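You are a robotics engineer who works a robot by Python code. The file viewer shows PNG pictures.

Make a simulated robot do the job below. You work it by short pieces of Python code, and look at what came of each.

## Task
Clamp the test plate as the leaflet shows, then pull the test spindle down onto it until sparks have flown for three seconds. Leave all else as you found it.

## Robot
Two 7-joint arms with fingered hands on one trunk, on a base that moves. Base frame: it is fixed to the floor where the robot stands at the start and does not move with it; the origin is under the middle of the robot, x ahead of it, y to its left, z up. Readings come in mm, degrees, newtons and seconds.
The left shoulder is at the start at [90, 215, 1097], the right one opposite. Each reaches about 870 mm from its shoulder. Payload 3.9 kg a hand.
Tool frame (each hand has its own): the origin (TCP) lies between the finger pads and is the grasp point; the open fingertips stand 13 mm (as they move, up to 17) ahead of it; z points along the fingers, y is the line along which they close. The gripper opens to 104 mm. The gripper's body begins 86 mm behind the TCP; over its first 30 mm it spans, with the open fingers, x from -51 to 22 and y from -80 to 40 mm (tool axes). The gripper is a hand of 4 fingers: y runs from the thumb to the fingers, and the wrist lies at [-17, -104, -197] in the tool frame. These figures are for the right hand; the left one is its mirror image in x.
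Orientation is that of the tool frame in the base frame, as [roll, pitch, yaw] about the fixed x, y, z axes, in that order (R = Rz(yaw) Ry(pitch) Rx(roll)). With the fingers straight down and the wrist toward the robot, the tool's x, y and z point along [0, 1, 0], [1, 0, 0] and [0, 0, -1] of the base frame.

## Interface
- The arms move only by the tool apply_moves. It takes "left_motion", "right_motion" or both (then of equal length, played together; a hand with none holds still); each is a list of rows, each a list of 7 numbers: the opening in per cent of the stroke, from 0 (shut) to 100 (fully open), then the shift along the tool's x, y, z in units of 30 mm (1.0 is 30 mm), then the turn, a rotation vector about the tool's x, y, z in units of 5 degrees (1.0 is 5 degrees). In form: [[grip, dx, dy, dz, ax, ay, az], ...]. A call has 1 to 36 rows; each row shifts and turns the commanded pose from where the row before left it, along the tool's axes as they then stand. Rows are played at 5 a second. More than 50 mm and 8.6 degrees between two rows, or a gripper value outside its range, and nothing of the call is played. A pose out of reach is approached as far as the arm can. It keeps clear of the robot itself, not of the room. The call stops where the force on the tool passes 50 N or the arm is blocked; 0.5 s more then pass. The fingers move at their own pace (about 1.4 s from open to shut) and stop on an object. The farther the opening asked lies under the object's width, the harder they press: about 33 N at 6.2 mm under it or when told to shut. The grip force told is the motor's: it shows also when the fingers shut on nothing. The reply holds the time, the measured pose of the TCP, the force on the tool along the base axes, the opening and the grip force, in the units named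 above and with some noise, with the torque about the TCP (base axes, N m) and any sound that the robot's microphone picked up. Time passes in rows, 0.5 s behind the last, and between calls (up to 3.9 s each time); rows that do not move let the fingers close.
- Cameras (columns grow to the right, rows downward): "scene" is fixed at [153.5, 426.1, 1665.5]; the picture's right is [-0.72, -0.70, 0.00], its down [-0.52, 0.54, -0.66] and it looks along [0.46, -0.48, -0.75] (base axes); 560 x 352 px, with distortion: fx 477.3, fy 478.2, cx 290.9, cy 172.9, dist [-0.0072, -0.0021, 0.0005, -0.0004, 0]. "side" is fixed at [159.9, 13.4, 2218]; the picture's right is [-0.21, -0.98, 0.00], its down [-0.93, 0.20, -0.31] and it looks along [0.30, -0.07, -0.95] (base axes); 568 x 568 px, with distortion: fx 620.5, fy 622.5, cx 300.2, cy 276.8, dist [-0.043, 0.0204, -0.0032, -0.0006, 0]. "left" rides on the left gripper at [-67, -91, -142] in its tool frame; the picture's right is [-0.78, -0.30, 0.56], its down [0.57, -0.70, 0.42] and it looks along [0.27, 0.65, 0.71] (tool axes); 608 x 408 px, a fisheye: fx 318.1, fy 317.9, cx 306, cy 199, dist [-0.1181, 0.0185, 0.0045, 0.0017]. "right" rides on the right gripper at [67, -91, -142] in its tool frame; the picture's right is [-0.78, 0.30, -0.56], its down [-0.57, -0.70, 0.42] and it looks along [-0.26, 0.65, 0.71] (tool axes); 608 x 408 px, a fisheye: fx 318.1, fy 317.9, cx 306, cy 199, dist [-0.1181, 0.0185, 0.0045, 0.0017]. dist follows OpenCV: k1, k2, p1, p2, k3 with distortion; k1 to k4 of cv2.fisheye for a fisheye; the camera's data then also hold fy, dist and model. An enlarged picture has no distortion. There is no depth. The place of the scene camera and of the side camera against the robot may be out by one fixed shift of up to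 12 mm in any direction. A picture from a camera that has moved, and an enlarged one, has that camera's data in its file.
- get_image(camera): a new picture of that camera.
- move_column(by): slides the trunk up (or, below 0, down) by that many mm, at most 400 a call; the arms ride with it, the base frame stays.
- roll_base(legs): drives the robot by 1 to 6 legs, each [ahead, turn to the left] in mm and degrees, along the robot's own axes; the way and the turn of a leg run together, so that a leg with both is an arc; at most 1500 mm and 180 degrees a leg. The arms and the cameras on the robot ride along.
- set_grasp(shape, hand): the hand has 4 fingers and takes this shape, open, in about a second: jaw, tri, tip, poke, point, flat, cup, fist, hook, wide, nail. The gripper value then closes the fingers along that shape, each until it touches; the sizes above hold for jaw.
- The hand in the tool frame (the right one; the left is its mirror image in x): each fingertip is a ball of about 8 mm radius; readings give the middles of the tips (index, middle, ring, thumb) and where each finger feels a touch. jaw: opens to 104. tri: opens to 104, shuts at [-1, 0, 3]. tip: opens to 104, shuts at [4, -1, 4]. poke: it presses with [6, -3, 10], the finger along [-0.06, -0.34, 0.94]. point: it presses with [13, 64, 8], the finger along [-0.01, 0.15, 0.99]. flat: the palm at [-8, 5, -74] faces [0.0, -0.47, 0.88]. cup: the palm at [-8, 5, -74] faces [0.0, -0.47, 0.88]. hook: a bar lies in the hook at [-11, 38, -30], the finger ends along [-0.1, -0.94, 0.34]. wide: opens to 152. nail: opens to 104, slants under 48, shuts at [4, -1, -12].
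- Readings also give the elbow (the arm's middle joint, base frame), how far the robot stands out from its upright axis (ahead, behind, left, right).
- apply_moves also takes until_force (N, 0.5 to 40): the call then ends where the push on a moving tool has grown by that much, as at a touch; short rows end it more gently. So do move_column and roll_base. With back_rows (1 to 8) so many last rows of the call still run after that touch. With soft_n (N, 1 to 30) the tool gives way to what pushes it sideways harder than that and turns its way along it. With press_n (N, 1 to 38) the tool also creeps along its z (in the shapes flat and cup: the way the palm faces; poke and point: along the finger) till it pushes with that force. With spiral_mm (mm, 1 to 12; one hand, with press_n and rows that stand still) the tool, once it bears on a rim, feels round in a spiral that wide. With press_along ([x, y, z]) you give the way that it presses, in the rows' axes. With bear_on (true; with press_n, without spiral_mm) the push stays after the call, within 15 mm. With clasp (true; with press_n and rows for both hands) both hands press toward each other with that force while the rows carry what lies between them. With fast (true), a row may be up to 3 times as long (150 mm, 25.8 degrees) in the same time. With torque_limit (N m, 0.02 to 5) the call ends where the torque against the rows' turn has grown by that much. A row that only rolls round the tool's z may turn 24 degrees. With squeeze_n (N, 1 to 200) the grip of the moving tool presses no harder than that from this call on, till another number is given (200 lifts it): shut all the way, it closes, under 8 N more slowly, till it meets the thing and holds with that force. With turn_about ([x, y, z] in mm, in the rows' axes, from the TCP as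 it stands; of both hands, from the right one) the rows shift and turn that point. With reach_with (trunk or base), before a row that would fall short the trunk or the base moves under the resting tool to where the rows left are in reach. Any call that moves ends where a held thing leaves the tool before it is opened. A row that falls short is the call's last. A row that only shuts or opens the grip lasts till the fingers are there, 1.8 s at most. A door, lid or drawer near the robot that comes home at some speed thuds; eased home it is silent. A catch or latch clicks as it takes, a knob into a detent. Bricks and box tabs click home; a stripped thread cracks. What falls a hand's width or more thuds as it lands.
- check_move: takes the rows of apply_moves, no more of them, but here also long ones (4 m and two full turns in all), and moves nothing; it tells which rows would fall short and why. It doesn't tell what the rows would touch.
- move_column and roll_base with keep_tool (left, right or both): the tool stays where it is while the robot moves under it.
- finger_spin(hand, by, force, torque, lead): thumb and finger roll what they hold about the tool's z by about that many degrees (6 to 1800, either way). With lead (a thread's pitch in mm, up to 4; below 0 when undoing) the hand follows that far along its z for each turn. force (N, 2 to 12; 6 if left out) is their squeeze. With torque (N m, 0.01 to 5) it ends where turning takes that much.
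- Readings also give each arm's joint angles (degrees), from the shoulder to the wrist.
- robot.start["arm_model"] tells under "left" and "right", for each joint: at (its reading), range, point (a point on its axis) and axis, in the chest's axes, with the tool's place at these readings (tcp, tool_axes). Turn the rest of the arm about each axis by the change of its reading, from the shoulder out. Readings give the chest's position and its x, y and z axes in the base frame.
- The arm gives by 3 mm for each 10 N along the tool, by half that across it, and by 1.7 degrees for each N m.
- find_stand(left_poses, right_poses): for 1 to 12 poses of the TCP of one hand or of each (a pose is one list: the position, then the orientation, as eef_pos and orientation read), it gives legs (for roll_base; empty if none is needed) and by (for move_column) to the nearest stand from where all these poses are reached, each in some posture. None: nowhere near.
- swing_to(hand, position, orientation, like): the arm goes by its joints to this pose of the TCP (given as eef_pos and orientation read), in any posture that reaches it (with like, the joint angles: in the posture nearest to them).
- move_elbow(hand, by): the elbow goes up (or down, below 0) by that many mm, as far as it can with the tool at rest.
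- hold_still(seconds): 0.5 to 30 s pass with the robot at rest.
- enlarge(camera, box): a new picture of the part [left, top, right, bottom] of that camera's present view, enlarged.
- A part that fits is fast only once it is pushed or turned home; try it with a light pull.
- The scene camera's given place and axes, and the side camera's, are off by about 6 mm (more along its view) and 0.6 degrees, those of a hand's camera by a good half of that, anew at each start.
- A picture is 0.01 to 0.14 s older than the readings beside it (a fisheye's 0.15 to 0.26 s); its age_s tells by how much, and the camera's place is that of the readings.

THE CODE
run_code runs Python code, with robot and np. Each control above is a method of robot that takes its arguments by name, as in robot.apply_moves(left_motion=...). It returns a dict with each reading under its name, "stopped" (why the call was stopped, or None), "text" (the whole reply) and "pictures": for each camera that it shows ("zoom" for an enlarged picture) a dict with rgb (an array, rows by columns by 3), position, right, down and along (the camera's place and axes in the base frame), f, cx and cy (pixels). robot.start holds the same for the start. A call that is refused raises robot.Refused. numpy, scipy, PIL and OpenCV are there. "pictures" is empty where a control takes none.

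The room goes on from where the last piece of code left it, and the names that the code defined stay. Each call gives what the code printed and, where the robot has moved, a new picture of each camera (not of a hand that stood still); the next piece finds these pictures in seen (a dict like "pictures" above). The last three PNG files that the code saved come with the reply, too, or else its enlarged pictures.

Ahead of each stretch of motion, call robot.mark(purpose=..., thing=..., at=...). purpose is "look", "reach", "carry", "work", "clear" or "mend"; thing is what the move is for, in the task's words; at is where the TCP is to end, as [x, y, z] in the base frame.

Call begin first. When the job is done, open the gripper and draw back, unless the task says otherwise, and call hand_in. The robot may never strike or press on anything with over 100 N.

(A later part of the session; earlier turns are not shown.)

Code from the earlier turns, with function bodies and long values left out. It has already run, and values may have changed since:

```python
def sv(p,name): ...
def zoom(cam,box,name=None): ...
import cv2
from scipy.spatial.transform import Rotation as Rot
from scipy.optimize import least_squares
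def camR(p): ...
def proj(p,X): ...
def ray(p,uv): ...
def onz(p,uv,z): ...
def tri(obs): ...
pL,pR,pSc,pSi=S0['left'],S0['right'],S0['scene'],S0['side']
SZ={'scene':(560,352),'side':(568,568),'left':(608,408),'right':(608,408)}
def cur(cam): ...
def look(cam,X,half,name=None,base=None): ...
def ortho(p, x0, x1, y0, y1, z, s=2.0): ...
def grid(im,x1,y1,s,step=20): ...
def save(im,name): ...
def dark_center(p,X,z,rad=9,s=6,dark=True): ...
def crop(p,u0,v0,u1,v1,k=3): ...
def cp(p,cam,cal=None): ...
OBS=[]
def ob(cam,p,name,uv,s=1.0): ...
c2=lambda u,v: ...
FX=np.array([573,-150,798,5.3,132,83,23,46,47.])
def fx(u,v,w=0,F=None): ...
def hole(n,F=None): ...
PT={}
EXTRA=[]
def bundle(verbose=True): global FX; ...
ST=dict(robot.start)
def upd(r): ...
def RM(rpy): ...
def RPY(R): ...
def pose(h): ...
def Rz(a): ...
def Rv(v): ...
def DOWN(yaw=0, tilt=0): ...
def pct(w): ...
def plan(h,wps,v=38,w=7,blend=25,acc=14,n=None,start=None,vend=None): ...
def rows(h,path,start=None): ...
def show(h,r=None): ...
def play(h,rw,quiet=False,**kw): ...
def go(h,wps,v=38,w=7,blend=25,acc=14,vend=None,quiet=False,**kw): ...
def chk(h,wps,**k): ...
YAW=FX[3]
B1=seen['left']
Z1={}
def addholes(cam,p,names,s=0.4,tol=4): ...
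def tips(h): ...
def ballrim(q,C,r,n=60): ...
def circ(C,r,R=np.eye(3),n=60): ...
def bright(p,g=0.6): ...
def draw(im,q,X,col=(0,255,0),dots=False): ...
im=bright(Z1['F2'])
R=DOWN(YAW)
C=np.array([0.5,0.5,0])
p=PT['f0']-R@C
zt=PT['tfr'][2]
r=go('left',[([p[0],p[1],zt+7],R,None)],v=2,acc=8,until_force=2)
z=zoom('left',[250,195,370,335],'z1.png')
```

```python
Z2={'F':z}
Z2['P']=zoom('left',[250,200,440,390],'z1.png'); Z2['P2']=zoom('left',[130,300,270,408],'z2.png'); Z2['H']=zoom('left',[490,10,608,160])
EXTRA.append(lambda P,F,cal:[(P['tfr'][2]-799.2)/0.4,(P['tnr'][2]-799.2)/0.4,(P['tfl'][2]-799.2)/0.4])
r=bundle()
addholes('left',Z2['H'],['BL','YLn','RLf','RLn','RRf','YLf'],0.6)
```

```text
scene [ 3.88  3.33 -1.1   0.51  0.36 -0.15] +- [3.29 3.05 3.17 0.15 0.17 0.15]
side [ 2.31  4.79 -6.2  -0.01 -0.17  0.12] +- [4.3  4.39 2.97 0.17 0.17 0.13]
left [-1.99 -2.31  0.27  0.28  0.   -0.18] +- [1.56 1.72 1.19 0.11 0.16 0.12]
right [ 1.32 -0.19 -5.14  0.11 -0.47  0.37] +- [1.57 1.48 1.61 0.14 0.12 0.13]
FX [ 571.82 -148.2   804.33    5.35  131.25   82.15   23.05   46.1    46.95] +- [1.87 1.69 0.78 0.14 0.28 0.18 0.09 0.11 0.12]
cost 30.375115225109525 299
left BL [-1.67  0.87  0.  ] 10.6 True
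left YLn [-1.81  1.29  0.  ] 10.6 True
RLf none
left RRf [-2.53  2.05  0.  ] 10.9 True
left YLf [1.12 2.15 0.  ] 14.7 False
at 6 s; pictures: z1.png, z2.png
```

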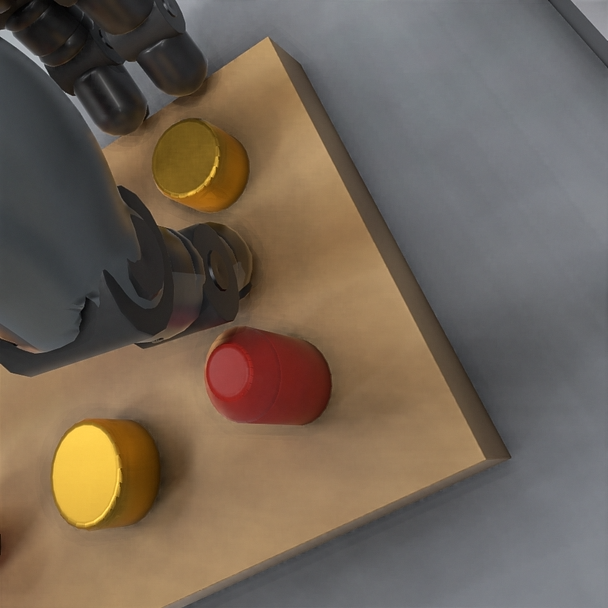

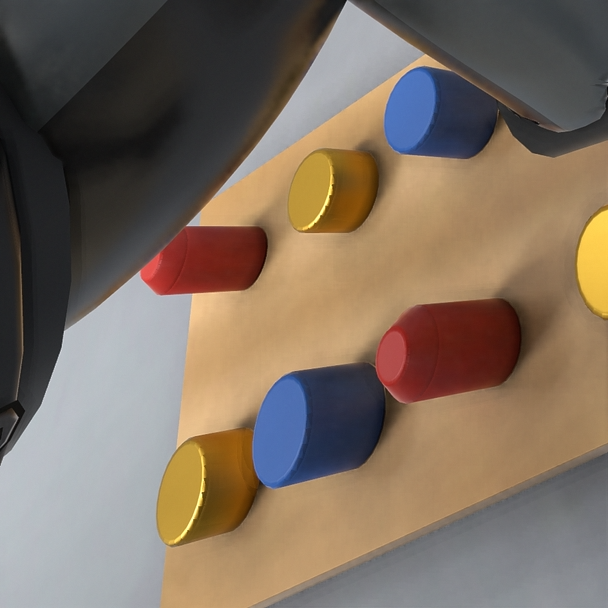

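```python
for n,uv in {'f0':(186.5,159),'n0':(229,370.5),'n1':(87,476),'tfr':(268.5,37.5),'tnr':(487,459),'tnr_b':(511,458)}.items(): ob('left',Z2['P'],n,uv,0.8)
for n,uv in {'f3':(311.5,191),'f2':(411,111),'n2':(392,354),'n3':(280,430.5),'n4':(182.5,492)}.items(): ob('left',Z2['P2'],n,uv,0.9)
r=bundle()
for n in ['f0','n0','n1','n2','n3','n4','f1','f2','f3','f4','tfr','tnr']: print(n,PT[n])
p,R=pose('left'); print('pin in tool',R.T@(PT['f0']-p))
```

```text
scene [ 3.62  3.87 -2.2   0.52  0.37 -0.18] +- [3.26 3.06 3.   0.15 0.17 0.14]
side [ 2.64  4.21 -8.38 -0.05 -0.19  0.09] +- [4.29 4.35 2.64 0.17 0.16 0.13]
left [-2.55 -2.54  0.27  0.2   0.04 -0.22] +- [1.55 1.75 1.18 0.1  0.15 0.11]
right [ 1.56  0.18 -5.43  0.12 -0.5   0.35] +- [1.58 1.49 1.61 0.14 0.12 0.12]
FX [ 571.66 -147.96  804.06    5.39  131.44   82.28   23.09   46.16   47.02] +- [1.85 1.75 0.68 0.14 0.24 0.15 0.08 0.1  0.11]
cost 40.88843060068093 337
f0 [539.27 139.39 812.04]
n0 [489.15 134.09 827.76]
n1 [484.49 180.67 812.31]
n2 [480.4  226.04 827.58]
n3 [475.83 271.72 819.75]
n4 [471.61 318.38 812.91]
f1 [534.57 184.46 828.23]
f2 [530.16 231.76 818.65]
f3 [525.65 277.29 812.8 ]
f4 [521.03 322.44 827.9 ]
tfr [566.41 113.67 799.11]
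tnr [466.96 104.23 799.09]
pin in tool [ 1.27 -0.72  0.37]
at 6 s; pictures: none, as the robot has not moved
```

```python
r=play('left',[[0,0,0,-0.6/30,0,0,0],[0,0,0,0,0,0,0],[0,0,0,0,0,0,0]],squeeze_n=15)
z=zoom('left',[250,195,370,335],'z1.png')
```

```text
left t 8.2 pos [539.9 138.9 812.3] rpy [-179.9    0.    95.5] F [ 0.7 -0.5  0. ] w 11.5 gf 8.4 | stop None
    left_mean force: [0.17, -0.04, 0.26]
    left_fingertips: [[-8.2, 13.8, 4.1], [11.1, 5.9, 3.2], [30.6, -7.4, -53.4], [-0.2, -17.9, 3.1]]
    left_touch: [[-6.9, 7.7, 4.4], [4.2, 2.6, 2.6], -, [-2.0, -11.1, 2.7]]
    right_mean force: [0.06, -0.28, 0.02]
    left joints allow a turn about the tool's z of: [40.0, -310.0]
at 8 s; pictures: scene, left, side, z1.png
```

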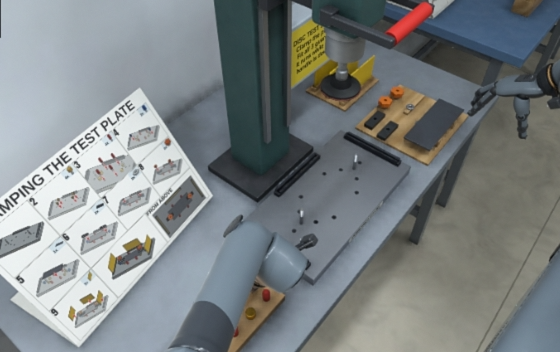

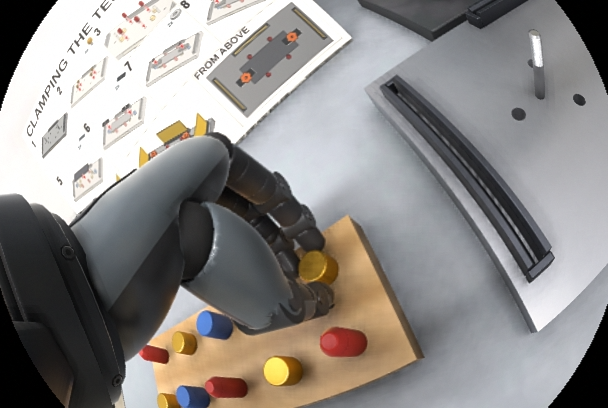

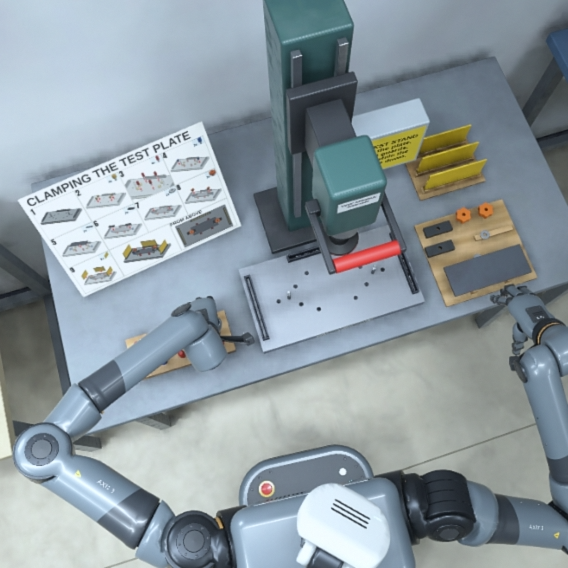

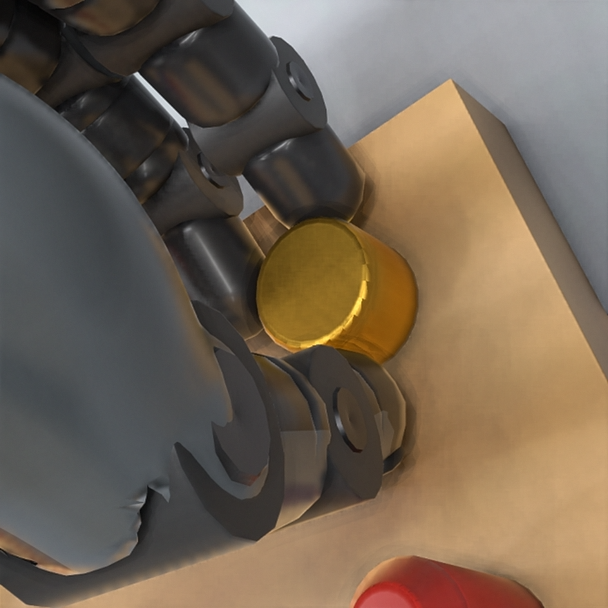

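```python
def gripcircle(h):
    T=np.array(ST[h+'_fingertips'])[[0,1,3]]
    A=np.c_[2*T[:,:2],np.ones(3)]; s=np.linalg.solve(A,(T[:,:2]**2).sum(1))
    return np.array([s[0],s[1],T[:,2].mean()]),np.sqrt(s[2]+s[0]**2+s[1]**2)
c,rad=gripcircle('left'); p,R=pose('left'); W_f0=p+R@c; print(c,rad,W_f0)
EXTRA.append(lambda P,F,cal,W=W_f0.copy():(P['f0'][:2]-W[:2])/0.4)
r=bundle()
for n in ['f0','n0','n1','n2','n3','n4','f1','f2','f3','f4','tfr','tnr']: print(n,PT[n])
pr=cur('right'); print(proj(pr,p))
z=zoom('right',[0,0,60,60],'z1.png'); print(proj(z,p))
z=look('scene',p+[0,0,30],50,'z2.png'); z=look('side',p+[0,0,30],45,'z3.png')
```

```text
[-3.33 -1.83  3.47] 16.371478533807043 [538.39 135.41 808.84]
scene [ 5.43  2.77  0.63  0.52  0.44 -0.15] +- [3.09 2.84 2.62 0.15 0.17 0.13]
side [ 4.41  4.24 -6.28 -0.05 -0.13  0.14] +- [4.26 4.31 2.53 0.17 0.16 0.12]
left [ 0.38 -3.57 -1.    0.24  0.09 -0.19] +- [0.71 0.64 0.66 0.09 0.14 0.11]
right [ 3.14  2.18 -5.27  0.06 -0.47  0.38] +- [1.38 1.2  1.33 0.14 0.11 0.12]
FX [ 570.59 -151.22  804.16    5.32  131.26   82.17   23.05   46.1    46.94] +- [0.82 0.64 0.67 0.13 0.23 0.15 0.08 0.1  0.1 ]
cost 43.45173837600032 339
f0 [538.45 135.61 812.32]
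n0 [488.53 130.52 827.76]
n1 [483.93 177.02 812.32]
n2 [479.9  222.34 827.54]
n3 [475.39 267.91 819.73]
n4 [471.23 314.53 812.86]
f1 [533.94 180.75 828.22]
f2 [529.59 227.98 818.63]
f3 [525.14 273.45 812.76]
f4 [520.58 318.54 827.82]
tfr [565.65 110.04 799.12]
tnr [466.34 100.74 799.1 ]
[[ 27.38 -11.27]]
[[-64.19 176.97]]
at 8 s; pictures: z1.png, z2.png, z3.png
```

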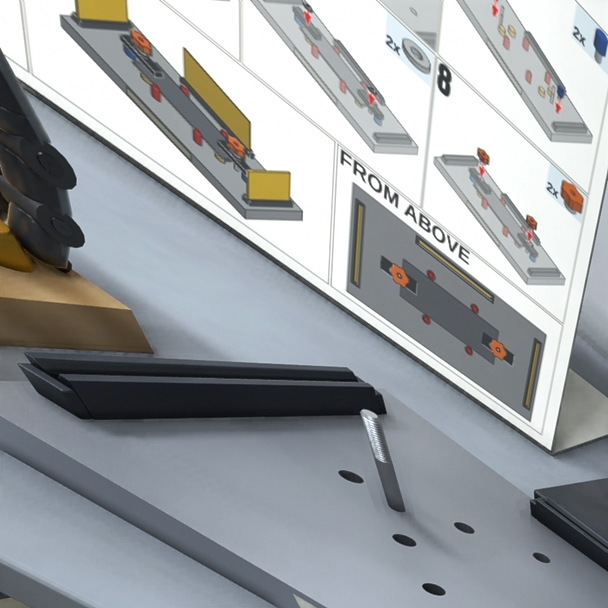

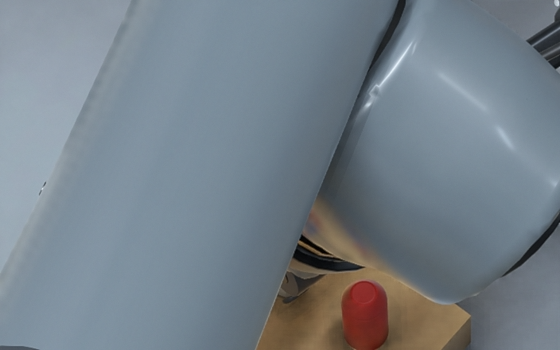

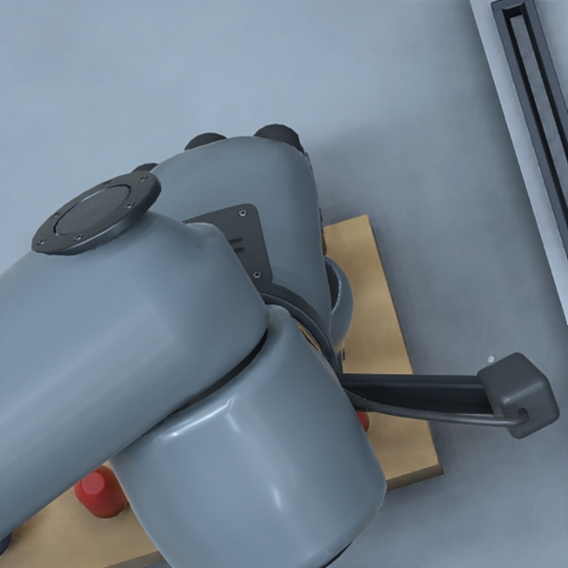

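```python
zd=zoom('scene',[290,10,420,110]); q=cp(zd,'scene'); im=bright(zd,0.7)
for zz,col in [(1110,(0,255,0)),(1125,(0,255,255))]: draw(im,q,circ([FX[0],FX[1],zz],33),col,True)
save(im,'a.png')
zl=zoom('left',[300,0,608,200]); 
q=cp(pL,'left'); im=bright(pL,0.7)
for zz,col in [(1110,(0,255,0)),(1125,(0,255,255))]: draw(im,q,circ([FX[0],FX[1],zz],33),col,True)
save(im,'b.png')
zs=zoom('right',[150,25,200,85]); q=cp(zs,'right'); im=bright(zs,0.7)
for w in [0,26,52]: draw(im,q,circ(fx(105,0,w),4,n=20),(0,255,0),True)
save(im,'c.png')
```

```text
at 8 s; pictures: a.png, b.png, c.png
```

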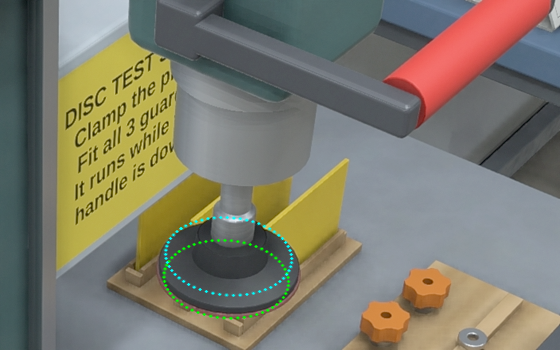

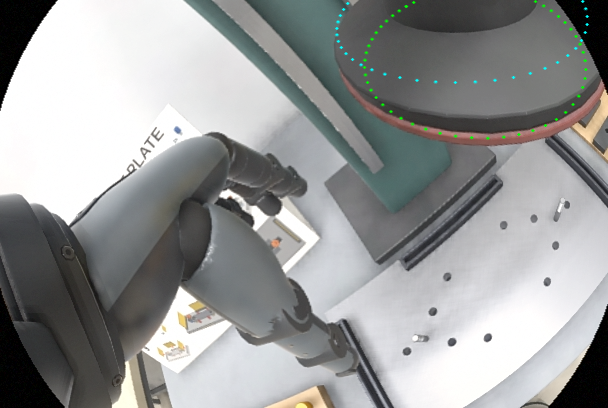

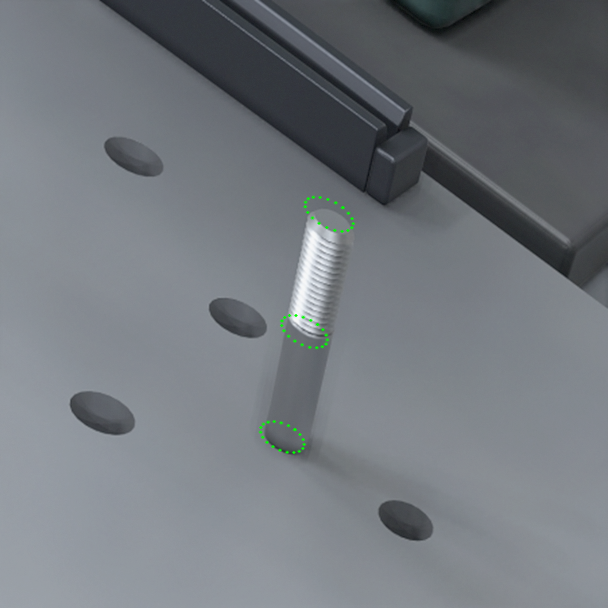

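```python
AM=robot.start['arm_model']
def fk(h,q,chest=None):
    m=AM[h]; R=np.eye(3); t=np.zeros(3); pts=[];ax=[]
    c=np.array(ST['chest position'] if chest is None else chest,float); CA=np.array(ST['chest axes']).T
    for i in range(7):
        p=np.array(m['point'][i]); a=np.array(m['axis'][i]); a=a/np.linalg.norm(a)
        pts.append(c+CA@(R@p+t)); ax.append(CA@R@a)
        Ri=Rv(a*(q[i]-m['at'][i])); t=R@(p-Ri@p)+t; R=R@Ri
    return np.array(pts),np.array(ax),c+CA@(R@np.array(m['tcp'])+t),CA@R@np.array(m['tool_axes']).T
pts,ax,tcp,Rt=fk('left',ST['left_joint angles']); print(pts,ax,tcp,ST['left_eef_pos'])
ims=[]
for cam,half in [('scene',110),('side',70)]:
    z=look(cam,pts[5],half); q=cp(z,cam); im=bright(z,0.8)
    draw(im,q,pts[2:],(255,0,0)); draw(im,q,pts,(255,0,0),True)
    for rr in [45,60]: draw(im,q,ballrim(q,pts[5],rr),(0,255,0),True)
    draw(im,q,[pts[5]-60*ax[5],pts[5]+60*ax[5]],(0,255,255))
    draw(im,q,ballrim(q,cp(cur('left'),'left')['position'],20),(255,255,0),True)
    save(im,cam+'.png')
```

```text
[[  70.    153.6  1074.61]
 [  90.36  217.75 1091.73]
 [ 141.31  286.42 1106.19]
 [ 284.47  430.01 1133.65]
 [ 364.74  354.91 1107.26]
 [ 433.98  146.75 1010.51]
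 [ 466.9   149.93  966.6 ]] [[-0.   -0.96 -0.3 ]
 [ 0.13 -0.29  0.95]
 [-0.59 -0.79 -0.17]
 [-0.08  0.26 -0.96]
 [-0.5   0.83  0.26]
 [ 0.76  0.27  0.59]
 [-0.6  -0.06  0.8 ]] [539.54 140.07 813.88] [539.9, 138.9, 812.3]
at 8 s; pictures: scene.png, side.png
```

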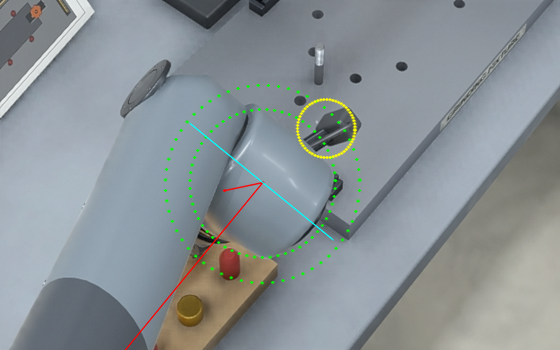

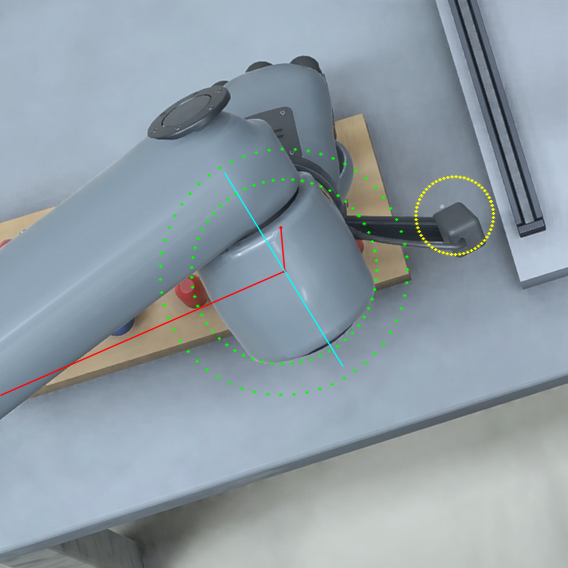

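```python
def ik(h,q,p,R,it=30,chest=None,bias=None):
    q=np.array(q,float); rg=np.array(AM[h]['range'])
    for _ in range(it):
        pts,ax,t,Rt=fk(h,q,chest)
        e=np.r_[(p-t)/250,Rot.from_matrix(R@Rt.T).as_rotvec()]
        if np.linalg.norm(e)<1e-4: break
        J=np.vstack([np.cross(ax,t-pts).T/250,ax.T])
        dq=J.T@np.linalg.solve(J@J.T+1e-4*np.eye(6),e); dq*=min(1,0.15/np.abs(dq).max())
        q=np.clip(q+np.degrees(dq),rg[:,0],rg[:,1])
    pts,ax,t,Rt=fk(h,q,chest)
    return q,np.linalg.norm(p-t)
def follow(h,q,path,chest=None):
    out=[]
    for p,R,*_ in path:
        q,e=ik(h,q,p,R,chest=chest); out.append((q,e))
    return out
SIDE={'left':1,'right':1}
def spheres(h,q,chest=None):
    pts,ax,t,R=fk(h,q,chest); m=1 if h=='right' else -1; a=ax[5]*SIDE[h]; S=[]
    for s in np.linspace(0,1,7): S.append((pts[4]+(pts[5]+a*58-pts[4])*s,47-5*s,'fore'))
    S.append((pts[5]+a*80,26,'cap')); S.append((pts[5]-a*12,52,'wrist')); S.append((pts[3],60,'elbow')); S.append(((pts[3]+pts[4])/2,52,'fore'))
    S.append((pts[6],42,'j7'))
    for c,r in [((-14,-30,-112),42),((-14,5,-85),40),((-12,35,-62),30),((67,-91,-148),22),((30,-85,-150),15)]:
        S.append((t+R@(np.array(c)*[m,1,1]),r,'hand' if c[0]<0 else 'cam'))
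    return S
def tofx(P):
    a=np.radians(FX[3]); d=np.array(P)-FX[:3]; return np.array([d[0]*np.sin(a)-d[1]*np.cos(a),d[0]*np.cos(a)+d[1]*np.sin(a),P[2]])
def dcyl(P,r,z0,z1):
    d=np.array([np.hypot(P[0],P[1])-r,max(z0-P[2],P[2]-z1)]); return np.linalg.norm(np.maximum(d,0))+min(d.max(),0)
def dbox(P,lo,hi):
    d=np.maximum(np.array(lo)-P,P-np.array(hi)); return np.linalg.norm(np.maximum(d,0))+min(d.max(),0)
OBST={'disc':lambda P:dcyl(P,38,1110,1130),'shaft':lambda P:dcyl(P,18,1125,1190),'quill':lambda P:dcyl(P,34,1180,1240),
 'head':lambda P:dbox(P,[-50,-50,1225],[50,160,1420]),'handle':lambda P:dbox(P,[-68,-125,1268],[68,10,1300])}
def clear(h,q,chest=None):
    best=(1e9,)
    for c,r,n in spheres(h,q,chest):
        P=tofx(c)
        for k,f in OBST.items():
            d=f(P)-r
            if d<best[0]: best=(round(d),n,k)
    return best
q0=np.array(robot.start['left_joint angles']); qn=np.array(ST['left_joint angles'])
pa=plan('left',[(pose('left')[0],pose('left')[1],0)],start=(np.array(robot.start['left_eef_pos']),RM(robot.start['left_orientation'])))
print('predicted',follow('left',q0,pa)[-1][0],'actual',qn, clear('left',q0))
qf=qn+[0,0,0,0,180,0,180]; qf[5]*=-1
print(fk('left',qf)[2])
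for nm,qs in [('now',qn),('flip',qf)]:
  for hn in ['YLf','YRf','YRn','RLf','RRf','RRn','BR']:
    s=''
    for yaw in [30,5,-20,-40,-60,-85]:
        T=hole(hn)+[0,0,48]
        o=follow('left',qs,plan('left',[([500,T[1],T[2]],DOWN(yaw),0),(T,None,0)],v=60,w=12))
        s+=' | %d: %s e%d'%(yaw,clear('left',o[-1][0])[:2],o[-1][1])
    print(nm,hn,s)
```

```text
predicted [  84.25   70.39  -88.2   113.41 -123.33   61.91 -100.87] actual [  82.8   70.8  -86.4  113.7 -123.6   62.6 -101.5] (19, 'cam', 'quill')
[633.01 173.81 886.45]
now YLf  | 30: (1, 'fore') e0 | 5: (39, 'fore') e0 | -20: (82, 'fore') e0 | -40: (95, 'wrist') e0 | -60: (99, 'wrist') e12 | -85: (64, 'cam') e39
now YRf  | 30: (-15, 'fore') e5 | 5: (-12, 'fore') e0 | -20: (-9, 'fore') e0 | -40: (6, 'fore') e0 | -60: (6, 'wrist') e14 | -85: (-11, 'wrist') e157
now YRn  | 30: (33, 'fore') e0 | 5: (17, 'fore') e0 | -20: (-5, 'cap') e0 | -40: (0, 'fore') e0 | -60: (14, 'wrist') e5 | -85: (-1, 'wrist') e35
now RLf  | 30: (-16, 'fore') e0 | 5: (6, 'fore') e0 | -20: (49, 'wrist') e0 | -40: (59, 'wrist') e0 | -60: (66, 'wrist') e15 | -85: (40, 'cam') e43
now RRf  | 30: (-18, 'fore') e0 | 5: (-17, 'fore') e0 | -20: (-6, 'fore') e0 | -40: (12, 'wrist') e0 | -60: (7, 'wrist') e16 | -85: (-44, 'wrist') e161
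now RRn  | 30: (36, 'fore') e0 | 5: (29, 'cap') e0 | -20: (11, 'cap') e0 | -40: (11, 'fore') e0 | -60: (26, 'fore') e0 | -85: (5, 'wrist') e29
now BR  | 30: (2, 'fore') e154 | 5: (24, 'fore') e0 | -20: (-4, 'fore') e0 | -40: (3, 'fore') e0 | -60: (8, 'wrist') e13 | -85: (-35, 'wrist') e201
flip YLf  | 30: (21, 'wrist') e0 | 5: (47, 'wrist') e0 | -20: (73, 'wrist') e0 | -40: (91, 'wrist') e0 | -60: (107, 'wrist') e0 | -85: (93, 'fore') e0
flip YRf  | 30: (54, 'wrist') e0 | 5: (28, 'wrist') e0 | -20: (6, 'wrist') e0 | -40: (4, 'wrist') e0 | -60: (7, 'wrist') e0 | -85: (-1, 'fore') e0
flip YRn  | 30: (82, 'wrist') e0 | 5: (60, 'wrist') e0 | -20: (33, 'wrist') e0 | -40: (14, 'wrist') e0 | -60: (6, 'wrist') e0 | -85: (11, 'wrist') e0
flip RLf  | 30: (4, 'wrist') e0 | 5: (16, 'wrist') e0 | -20: (38, 'wrist') e0 | -40: (58, 'wrist') e0 | -60: (78, 'wrist') e0 | -85: (57, 'fore') e0
flip RRf  | 30: (21, 'wrist') e0 | 5: (5, 'wrist') e0 | -20: (2, 'wrist') e0 | -40: (4, 'wrist') e0 | -60: (14, 'wrist') e0 | -85: (0, 'fore') e0
flip RRn  | 30: (81, 'wrist') e0 | 5: (69, 'wrist') e0 | -20: (51, 'wrist') e0 | -40: (35, 'wrist') e0 | -60: (21, 'wrist') e0 | -85: (15, 'wrist') e0
flip BR  | 30: (22, 'wrist') e84 | 5: (71, 'wrist') e0 | -20: (35, 'wrist') e0 | -40: (11, 'wrist') e0 | -60: (7, 'wrist') e0 | -85: (1, 'fore') e0
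at 8 s; pictures: none, as the robot has not moved
```

```python
def L3(x): return [round(float(a),1) for a in x]
p,R=pose('left'); c,_=gripcircle('left')
T=hole('YLf')-R@np.array([c[0],c[1],0])
robot.mark(purpose='carry',thing='yellow support pin',at=L3(T+[0,0,13]))
r=go('left',[(p+[0,0,26],R,0)],v=10,acc=6)
print(gripcircle('left'))
zA=zoom('left',[270,215,390,335],'z1.png')
```

```text
left t 9.5 pos [540.4 138.9 839.2] rpy [-179.9    0.    95.5] F [-0.3 -0.1 -0.8] w 7.3 gf 14.1 | stop None
    left_fingertips: [[-7.6, 15.1, 5.2], [10.9, 2.3, 1.7], [30.1, -5.5, -64.3], [1.4, -15.2, 2.7]]
    left_touch: [[-6.1, 9.0, 4.4], [5.0, 1.2, 1.9], -, [-0.8, -9.4, 3.3]]
    left joints allow a turn about the tool's z of: [40.0, -310.0]
(array([-4.74, -0.54,  3.2 ]), np.float64(15.89667617828013))
at 9 s; pictures: scene, left, side, z1.png
```

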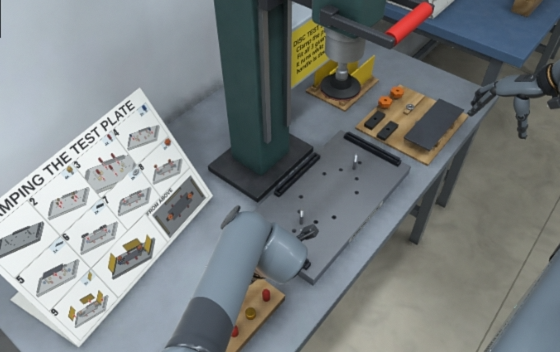

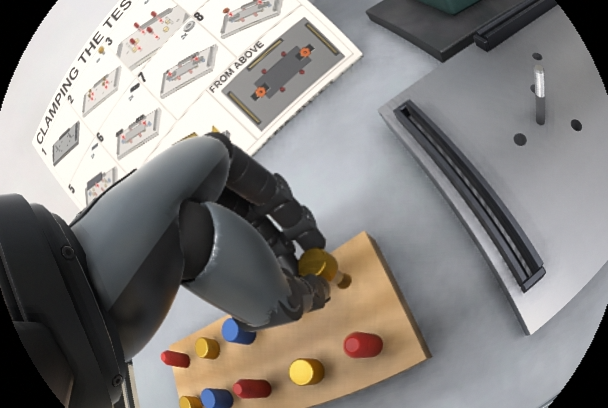

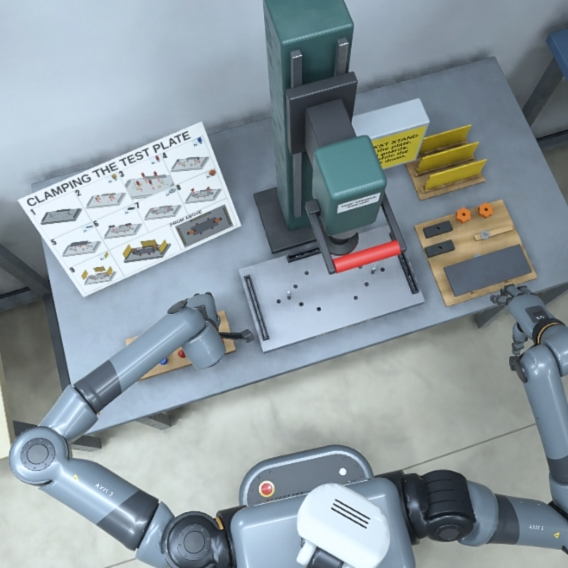

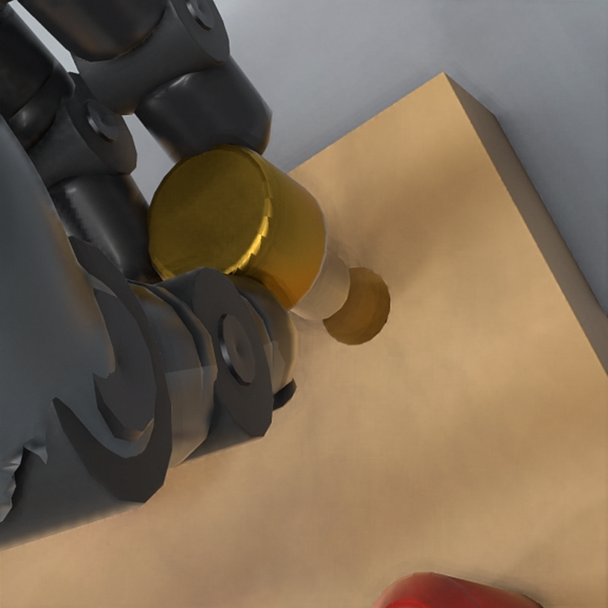

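```python
p,R=pose('left'); c,_=gripcircle('left')
T=hole('YLf')-R@np.array([c[0],c[1],0])
def still(rw,n=2): return rw+[[rw[-1][0],0,0,0,0,0,0]]*n
pa=plan('left',[([p[0]+8,p[1]-25,897],R,0),([T[0],T[1]+5,897],R,0),([T[0],T[1],846],R,0)],v=34,acc=10,blend=[35,28])
o=follow('left',ST['left_joint angles'],pa); print(min(clear('left',q) for q,e in o))
r=play('left',still(rows('left',pa)))
print(gripcircle('left'))
zA=zoom('left',[270,215,390,335],'z1.png')
z=look('right',pose('left')[0]+[0,0,25],50,'z2.png')
z=look('scene',pose('left')[0]+[0,0,10],50,'z3.png')
```

```text
(41, 'fore', 'disc')
left t 12.5 pos [583.7 -61.2 845.8] rpy [-179.9    0.    95.5] F [-0.3  1.  -1.1] w 5.9 gf 15.0 | stop None
    left_mean force: [0.3, 0.1, -0.59]
    left_fingertips: [[-7.6, 15.1, 5.2], [11.3, 2.9, 3.1], [30.1, -5.5, -64.3], [-0.2, -15.3, 3.3]]
    left_touch: [[-6.4, 10.2, 5.6], [5.4, 1.2, 3.1], -, [-1.3, -8.7, 2.6]]
    right_mean force: [-0.2, 0.23, -0.01]
    left joints allow a turn about the tool's z of: [50.0, -90.0]
(array([-4.05, -0.14,  3.87]), np.float64(15.644582225794096))
at 13 s; pictures: scene, left, side, z1.png, z2.png, z3.png
```

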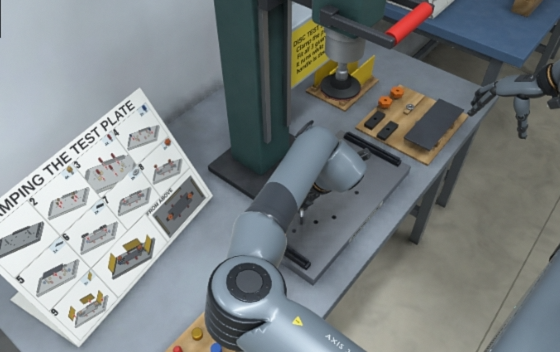

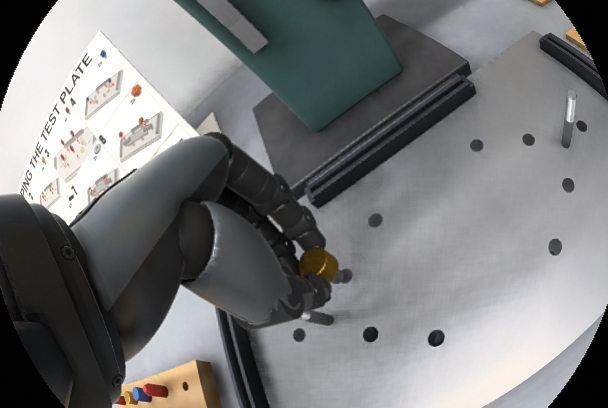

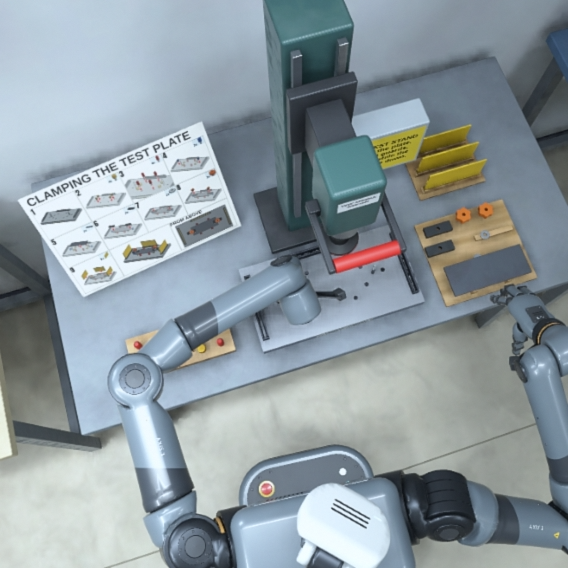

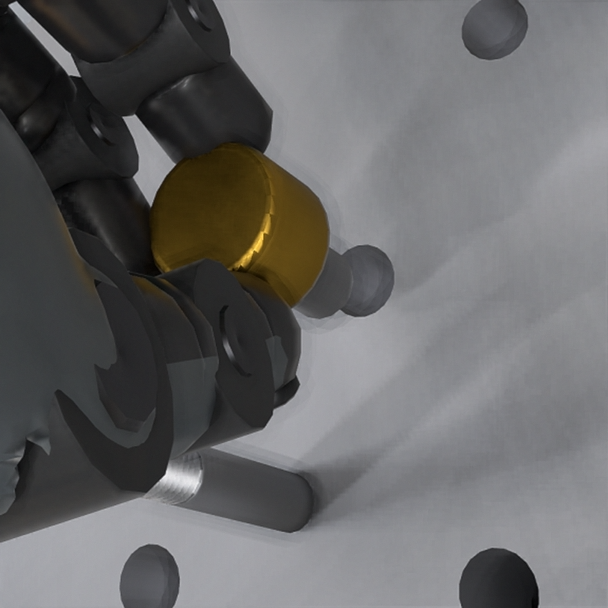

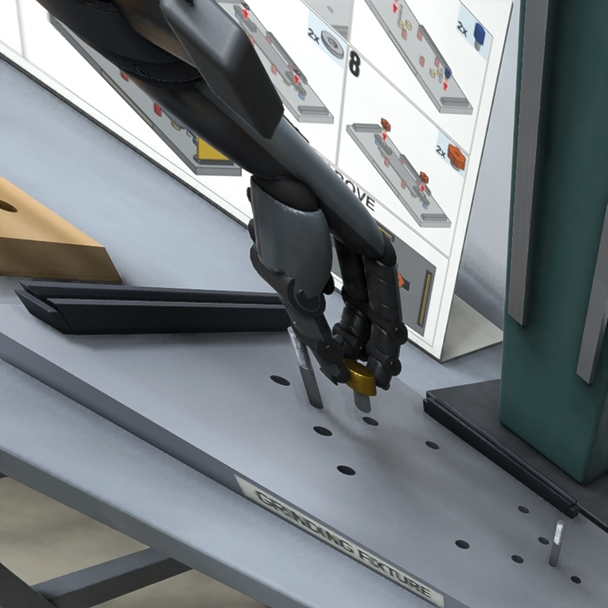

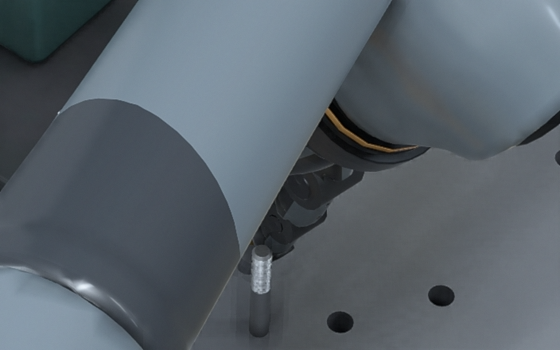

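```python
def aim(p,X,span,N=600):
    """upright virtual view of picture p (already corrected), centred on X, span mm wide"""
    o=np.array(p['position'],float); d=np.array(X,float)-o; D=np.linalg.norm(d); d/=D
    r=np.cross(d,[0,0,1.]); r/=np.linalg.norm(r); dn=np.cross(d,r); f=N*D/span
    uu,vv=np.meshgrid(np.arange(N)-N/2,np.arange(N)-N/2)
    P=o+d*D+(uu.ravel()[:,None]*r+vv.ravel()[:,None]*dn)*D/f
    uv=proj(p,P).astype(np.float32).reshape(N,N,2)
    im=cv2.remap(np.asarray(p['rgb']).astype(np.uint8),uv[...,0],uv[...,1],cv2.INTER_CUBIC)
    return dict(rgb=im,position=o,right=r,down=dn,along=d,f=f,cx=N/2,cy=N/2)
def view(cam,X,span,N=600,base=None):
    b=cp(base or cur(cam),cam); X=np.array(X,float)
    uv=proj(b,ballrim(b,X,span*0.55,24)); W,H=SZ[cam]
    box=[max(0,int(uv[:,0].min())),max(0,int(uv[:,1].min())),min(W,int(uv[:,0].max())+1),min(H,int(uv[:,1].max())+1)]
    z=zoom(cam,box); v=aim(cp(z,cam),X,span,N); v['src']=z
    return v
za=zoom('left',[280,190,460,370]); addholes('left',za,['BL','YLn','RLf','RLn'],0.6)
zb=zoom('left',[450,100,608,270]); addholes('left',zb,['RRf','RRn','YRf','YRn'],0.6)
r=bundle()
p,R=pose('left')
v=view('right',p+[0,0,15],130); save(bright(v,0.5),'a.png')
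v2=view('right',p+[0,0,-18],60); save(bright(v2,0.6),'b.png')
v3=view('left',p+[0,0,-18],60); save(bright(v3,0.6),'c.png')
```

```text
left BL [1.37 0.51 0.  ] 10.8 True
left YLn [1.23 0.06 0.  ] 10.7 True
left RLf [ 1.64 -0.08  0.  ] 10.8 True
left RLn [ 1.15 -0.21  0.  ] 10.8 True
left RRf [ 1.63 -0.5   0.  ] 10.7 True
left RRn [ 1.24 -0.53  0.  ] 10.8 True
left YRf [ 1.49 -0.62  0.  ] 10.7 True
left YRn [ 1.3 -0.6  0. ] 10.8 True
scene [ 6.12  2.94  0.3   0.55  0.38 -0.24] +- [2.98 2.84 2.54 0.15 0.16 0.12]
side [ 3.94  4.42 -6.84 -0.03 -0.12  0.03] +- [4.16 4.24 2.34 0.17 0.16 0.1 ]
left [ 0.24 -3.42 -1.01  0.2   0.08 -0.29] +- [0.63 0.63 0.65 0.09 0.11 0.09]
right [ 4.12  1.78 -4.96  0.12 -0.5   0.3 ] +- [1.35 1.1  1.13 0.13 0.11 0.11]
FX [ 571.06 -151.18  804.54    5.43  131.34   82.2    23.05   46.11   46.95] +- [0.69 0.61 0.62 0.1  0.21 0.14 0.07 0.09 0.09]
cost 47.65998280210928 361
at 13 s; pictures: a.png, b.png, c.png
```

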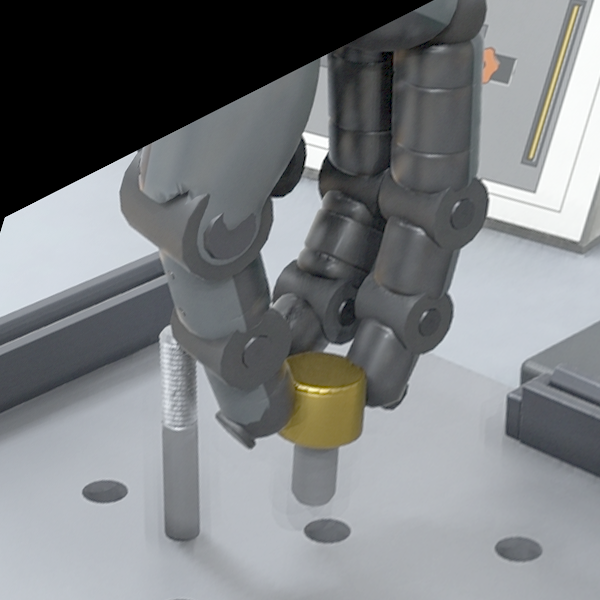

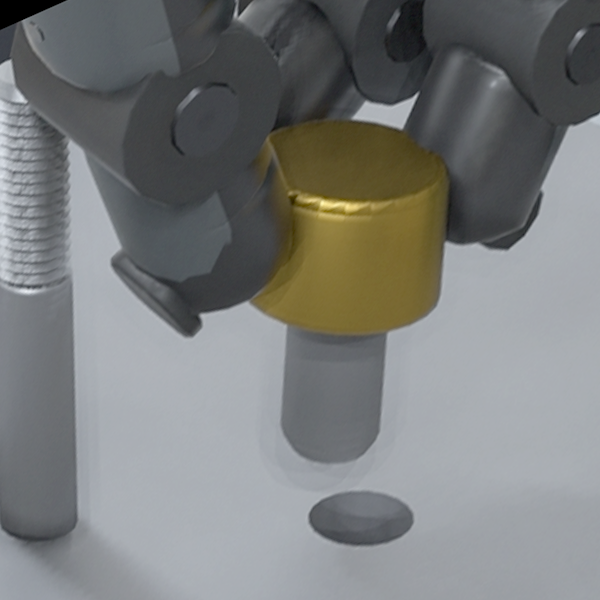

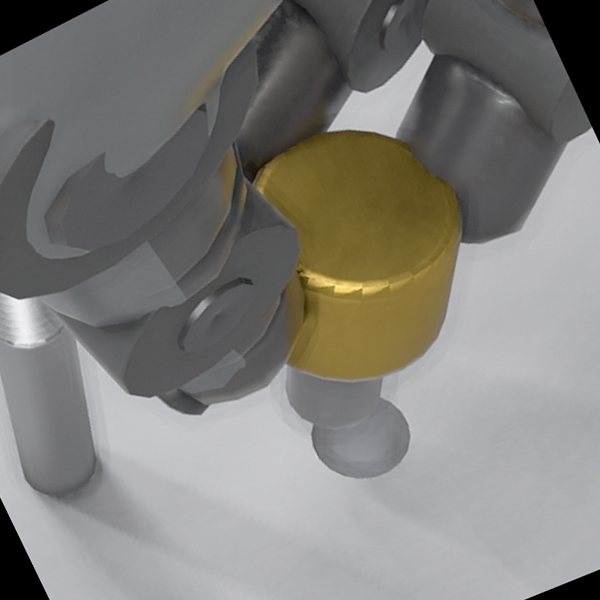

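```python
from scipy.ndimage import map_coordinates,gaussian_filter
def axR(a):
    a=np.array([a[0],a[1],1.]); a/=np.linalg.norm(a); x=np.cross([0,1,0],a); x/=np.linalg.norm(x); return np.array([x,np.cross(a,x),a]).T
def hullof(q,C,R,prof,n=72):
    P=np.vstack([circ(C+R[:,2]*h,r,R,n) for r,h in prof]); uv=proj(q,P)
    idx=cv2.convexHull(uv.astype(np.float32),returnPoints=False).ravel(); return uv[idx]
def sdist(H,pts):
    E=np.roll(H,-1,0)-H; L=np.linalg.norm(E,axis=1); m=L>1e-3; N=np.c_[E[m,1],-E[m,0]]/L[m,None]; A=H[m]
    sg=np.sign(((A-H.mean(0))*N).sum(1)); N=N*sg[:,None]
    return (pts@N.T-(A*N).sum(1)).max(1)
def cmask(im,col):
    f=im.astype(float)+6; r,g,b=f[...,0],f[...,1],f[...,2]
    if col=='Y': s=(np.minimum(r,g*1.25)-b)/(r+b)*2; m=(s>0.55)&(g>0.45*r)
    elif col=='R': s=(r-np.maximum(g,b))/(r+g)*2; m=(s>0.42)&(g-b<0.25*r)
    elif col=='B': s=(b-r)/(r+b)*2; m=s>0.45
    elif col=='O': s=(r-b)/(r+b)*2; m=(s>0.85)&(g<0.62*r)
    return cv2.morphologyEx(m.astype(np.uint8),cv2.MORPH_OPEN,np.ones((3,3),np.uint8))
def maskpts(v,col,near):
    m=cmask(v['rgb'],col); n,lab,st,cen=cv2.connectedComponentsWithStats(m)
    if n<2: return np.zeros((0,2))
    u=proj(v,near)[0]; sc=[st[i,4]/(1+(np.linalg.norm(cen[i]-u)/60)**4) for i in range(1,n)]
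    m=(lab==1+int(np.argmax(sc))).astype(np.uint8)
    c=max(cv2.findContours(m,cv2.RETR_EXTERNAL,cv2.CHAIN_APPROX_NONE)[0],key=len)[:,0].astype(float)
    H=cv2.convexHull(c.astype(np.float32))[:,0].astype(float)
    return c[sdist(H,c)>-1.5][::3]
def edgepts(v,H,rng,excl=None,step=4,thr=0.02):
    g=gaussian_filter(np.log(v['rgb'].astype(float).mean(2)+8),1.2)
    Hc=np.vstack([H,H[:1]]); s=np.r_[0,np.cumsum(np.linalg.norm(np.diff(Hc,axis=0),axis=1))]
    t=np.arange(0,s[-1],step); f=lambda t:np.c_[np.interp(t%s[-1],s,Hc[:,0]),np.interp(t%s[-1],s,Hc[:,1])]
    P=f(t); T=f(t+2)-f(t-2); N=np.c_[T[:,1],-T[:,0]]; N/=np.linalg.norm(N,axis=1)[:,None]
    out=[]; k=np.arange(-rng,rng+.1,0.5)
    for p,n in zip(P,N):
        if excl is not None and excl(p): continue
        S=p+k[:,None]*n; val=map_coordinates(g,[S[:,1],S[:,0]],order=1,mode='nearest'); d=np.abs(np.gradient(val))*2
        i=int(np.argmax(d*np.exp(-0.3*(k/rng)**2)))
        if d[i]>thr*0.3 and 0<i<len(k)-1: out.append(S[i])
    return np.array(out).reshape(-1,2)
PROF={'Y':[(9.3,14),(10,13.3),(10,0.6),(9.4,0)],'R':[(4,30),(8,23),(8,0.5),(7.5,0)],'B':[(9.3,20),(10,19.3),(10,0.6),(9.4,0)]}
SHANK=[(5,0),(5,-13.5),(3.5,-15)]
def fitpin(views,col,C0,a0=(0,0),prior=None,free=False,shank=True,name='fit.png',wt=None):
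    x=np.r_[C0,a0,[1,1,0]]; MP=[maskpts(v,col,np.array(C0)+[0,0,PROF[col][0][1]/2]) for v in views]; EP=[np.zeros((0,2))]*len(views)
    wt=wt or [1]*len(views)
    def model(x):
        return x[:3],axR(np.radians(x[3:5])),[(r*x[5],h*x[6]) for r,h in PROF[col]],[(r,h-(x[7] if h<0 else 0)) for r,h in SHANK]
    for it,(sc,rng) in enumerate([(8,0),(3,0),(2,14),(1.5,7),(1.5,4)]):
        C,R,hp,sp=model(x)
        if rng and shank:
            EP=[]
            for v in views:
                Hh=hullof(v,C,R,hp); EP.append(edgepts(v,hullof(v,C,R,sp),rng,lambda p:sdist(Hh,p[None])[0]<9))
        def res(x):
            C,R,hp,sp=model(x); out=[]
            for v,m,e,w in zip(views,MP,EP,wt):
                if len(m):
                    d=sdist(hullof(v,C,R,hp),m)+0.5; out.append(w*0.35*np.where(d>0,d/np.sqrt(1+np.abs(d)/sc/2),d/np.sqrt(1+(d/sc)**2)))
                if len(e):
                    d=sdist(hullof(v,C,R,sp),e); out.append(w*0.35*d/np.sqrt(1+(d/sc)**2))
            out.append(x[3:5]/5); out.append((x[5:]-[1,1,0])/([.05,.1,2] if free else [.002,.002,.02]))
            if prior: out.append(prior(C,R))
            return np.concatenate(out)
        r=least_squares(res,x,x_scale=[1,1,1,2,2,.05,.05,1],diff_step=None); x=r.x
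    C,R,hp,sp=model(x); ims=[]
    for v,m,e in zip(views,MP,EP):
        im=bright(v,0.6)
        for pr in(hp,sp): cv2.polylines(im,[np.round(hullof(v,C,R,pr)*16).astype(np.int32)],True,(0,255,0),1,cv2.LINE_AA,4)
        for u in np.vstack([m,e]): cv2.circle(im,(int(round(u[0])),int(round(u[1]))),1,(255,0,255),-1)
        ims.append(im[90:510,90:510])
    if name: save(np.hstack(ims),name)
    return C,R,x
p,R=pose('left'); c,_=gripcircle('left'); G=p+R@c
C,Rp,x=fitpin([v3,v2],'Y',G-[0,0,10],free=True); print(x,'grip',G,'axis at grip',C+Rp[:,2]*(G[2]-C[2]),'tip',C-Rp[:,2]*15,'hole',hole('YLf'))
```

```text
[585.71 -64.96 830.05   3.86  -1.24   1.01   0.99   0.48] grip [583.95 -65.24 841.93] axis at grip [586.51 -65.22 841.9 ] tip [584.7  -64.64 815.09] hole [586.22 -67.16 804.54]
at 13 s; pictures: fit.png
```

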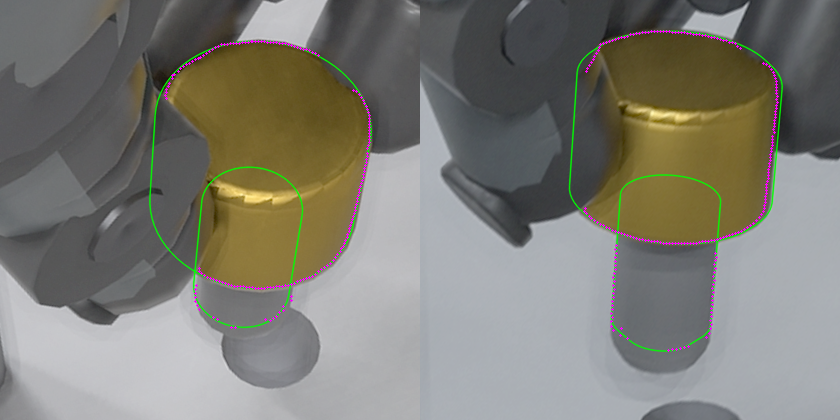

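```python
SHANK=[(4.95,0),(4.95,-16),(3.3,-18)]
C,Rp,x=fitpin([v3,v2],'Y',C,x[3:5],free=True); print(x,'grip',G,'axis at grip',C+Rp[:,2]*(G[2]-C[2]),'tip',C-Rp[:,2]*18,'hole',hole('YLf'))
C1,Rp1,x1=fitpin([v3],'Y',C,x[3:5],name='fit1.png'); print(x1,'tip',C1-Rp1[:,2]*18)
for v in (v3,v2):
    o=dark_center(v,hole('YLf'),FX[2],rad=7.5); print(o)
```

```text
[585.77 -64.89 830.15   3.18  -1.74   1.02   0.98   0.49] grip [583.95 -65.24 841.93] axis at grip [586.42 -65.25 841.91] tip [584.78 -64.34 812.19] hole [586.22 -67.16 804.54]
[585.33 -65.48 830.98   2.91  -1.42   1.     1.     0.  ] tip [584.42 -65.03 813.01]
(array([587.25, -66.25, 804.54]), np.float64(11.873327748120479))
(array([585.82, -68.13, 804.54]), np.float64(10.772262408452436))
at 13 s; pictures: fit.png, fit1.png
```

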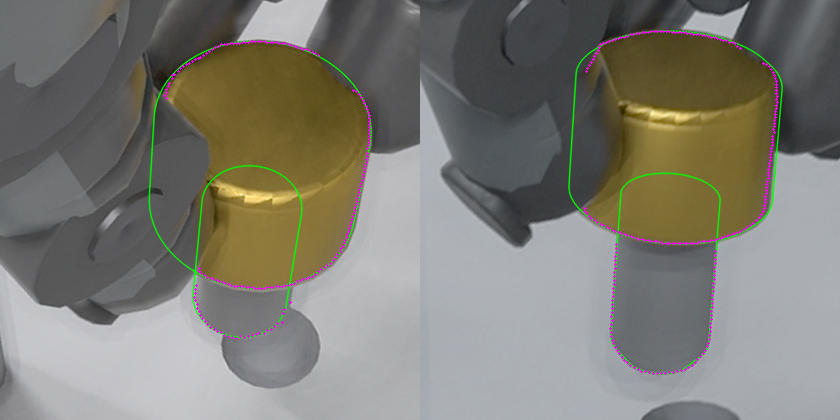

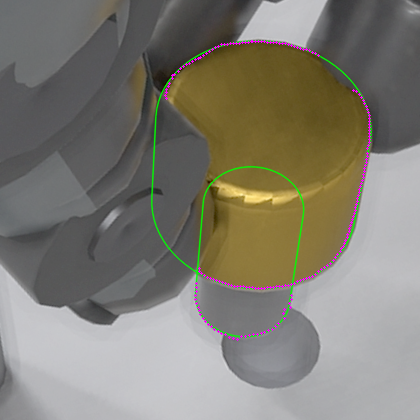

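```python
def align(h,C,Rp,target,maxtilt=8):
    """TCP pose that puts the held part's origin C at target with its axis upright"""
    p,R=pose(h); a=Rp[:,2]; rv=np.cross(a,[0,0,1.]); ang=np.degrees(np.arcsin(np.linalg.norm(rv)))
    Q=Rv(rv/max(np.linalg.norm(rv),1e-9)*min(ang,maxtilt))
    return np.array(target)+Q@(p-C),Q@R
H=hole('YLf'); Cm=(C+C1)/2
T,RT=align('left',Cm,Rp,H); print(T,RPY(RT))
pa=plan('left',[(T+[0,0,22],RT,0),(T-[0,0,2.5],RT,0)],v=4.5,w=1.8,acc=3,blend=2)
r=play('left',rows('left',pa),until_force=10)
print('seat err',pose('left')[0]-T)
p,R=pose('left'); v=view('right',p+[0,0,10],110); save(bright(v,0.5),'a.png')
```

```text
[583.53 -62.72 819.52] [177.11   2.03  95.45]
left t 14.6 pos [585.4 -64.5 819.5] rpy [177.    2.1  95.5] F [-0.7  2.2  4.4] w 6.1 gf 15.4 | stop None
    left_fingertips: [[-7.8, 15.0, 3.4], [11.3, 2.9, 3.1], [30.1, -5.5, -64.3], [-0.2, -15.3, 3.3]]
    left_touch: [[-7.8, 8.9, 4.1], [4.8, 1.7, 3.9], -, [-1.4, -11.5, 3.6]]
    left joints allow a turn about the tool's z of: [50.0, -100.0]
seat err [ 1.87 -1.78 -0.02]
at 15 s; pictures: scene, left, side, a.png
```

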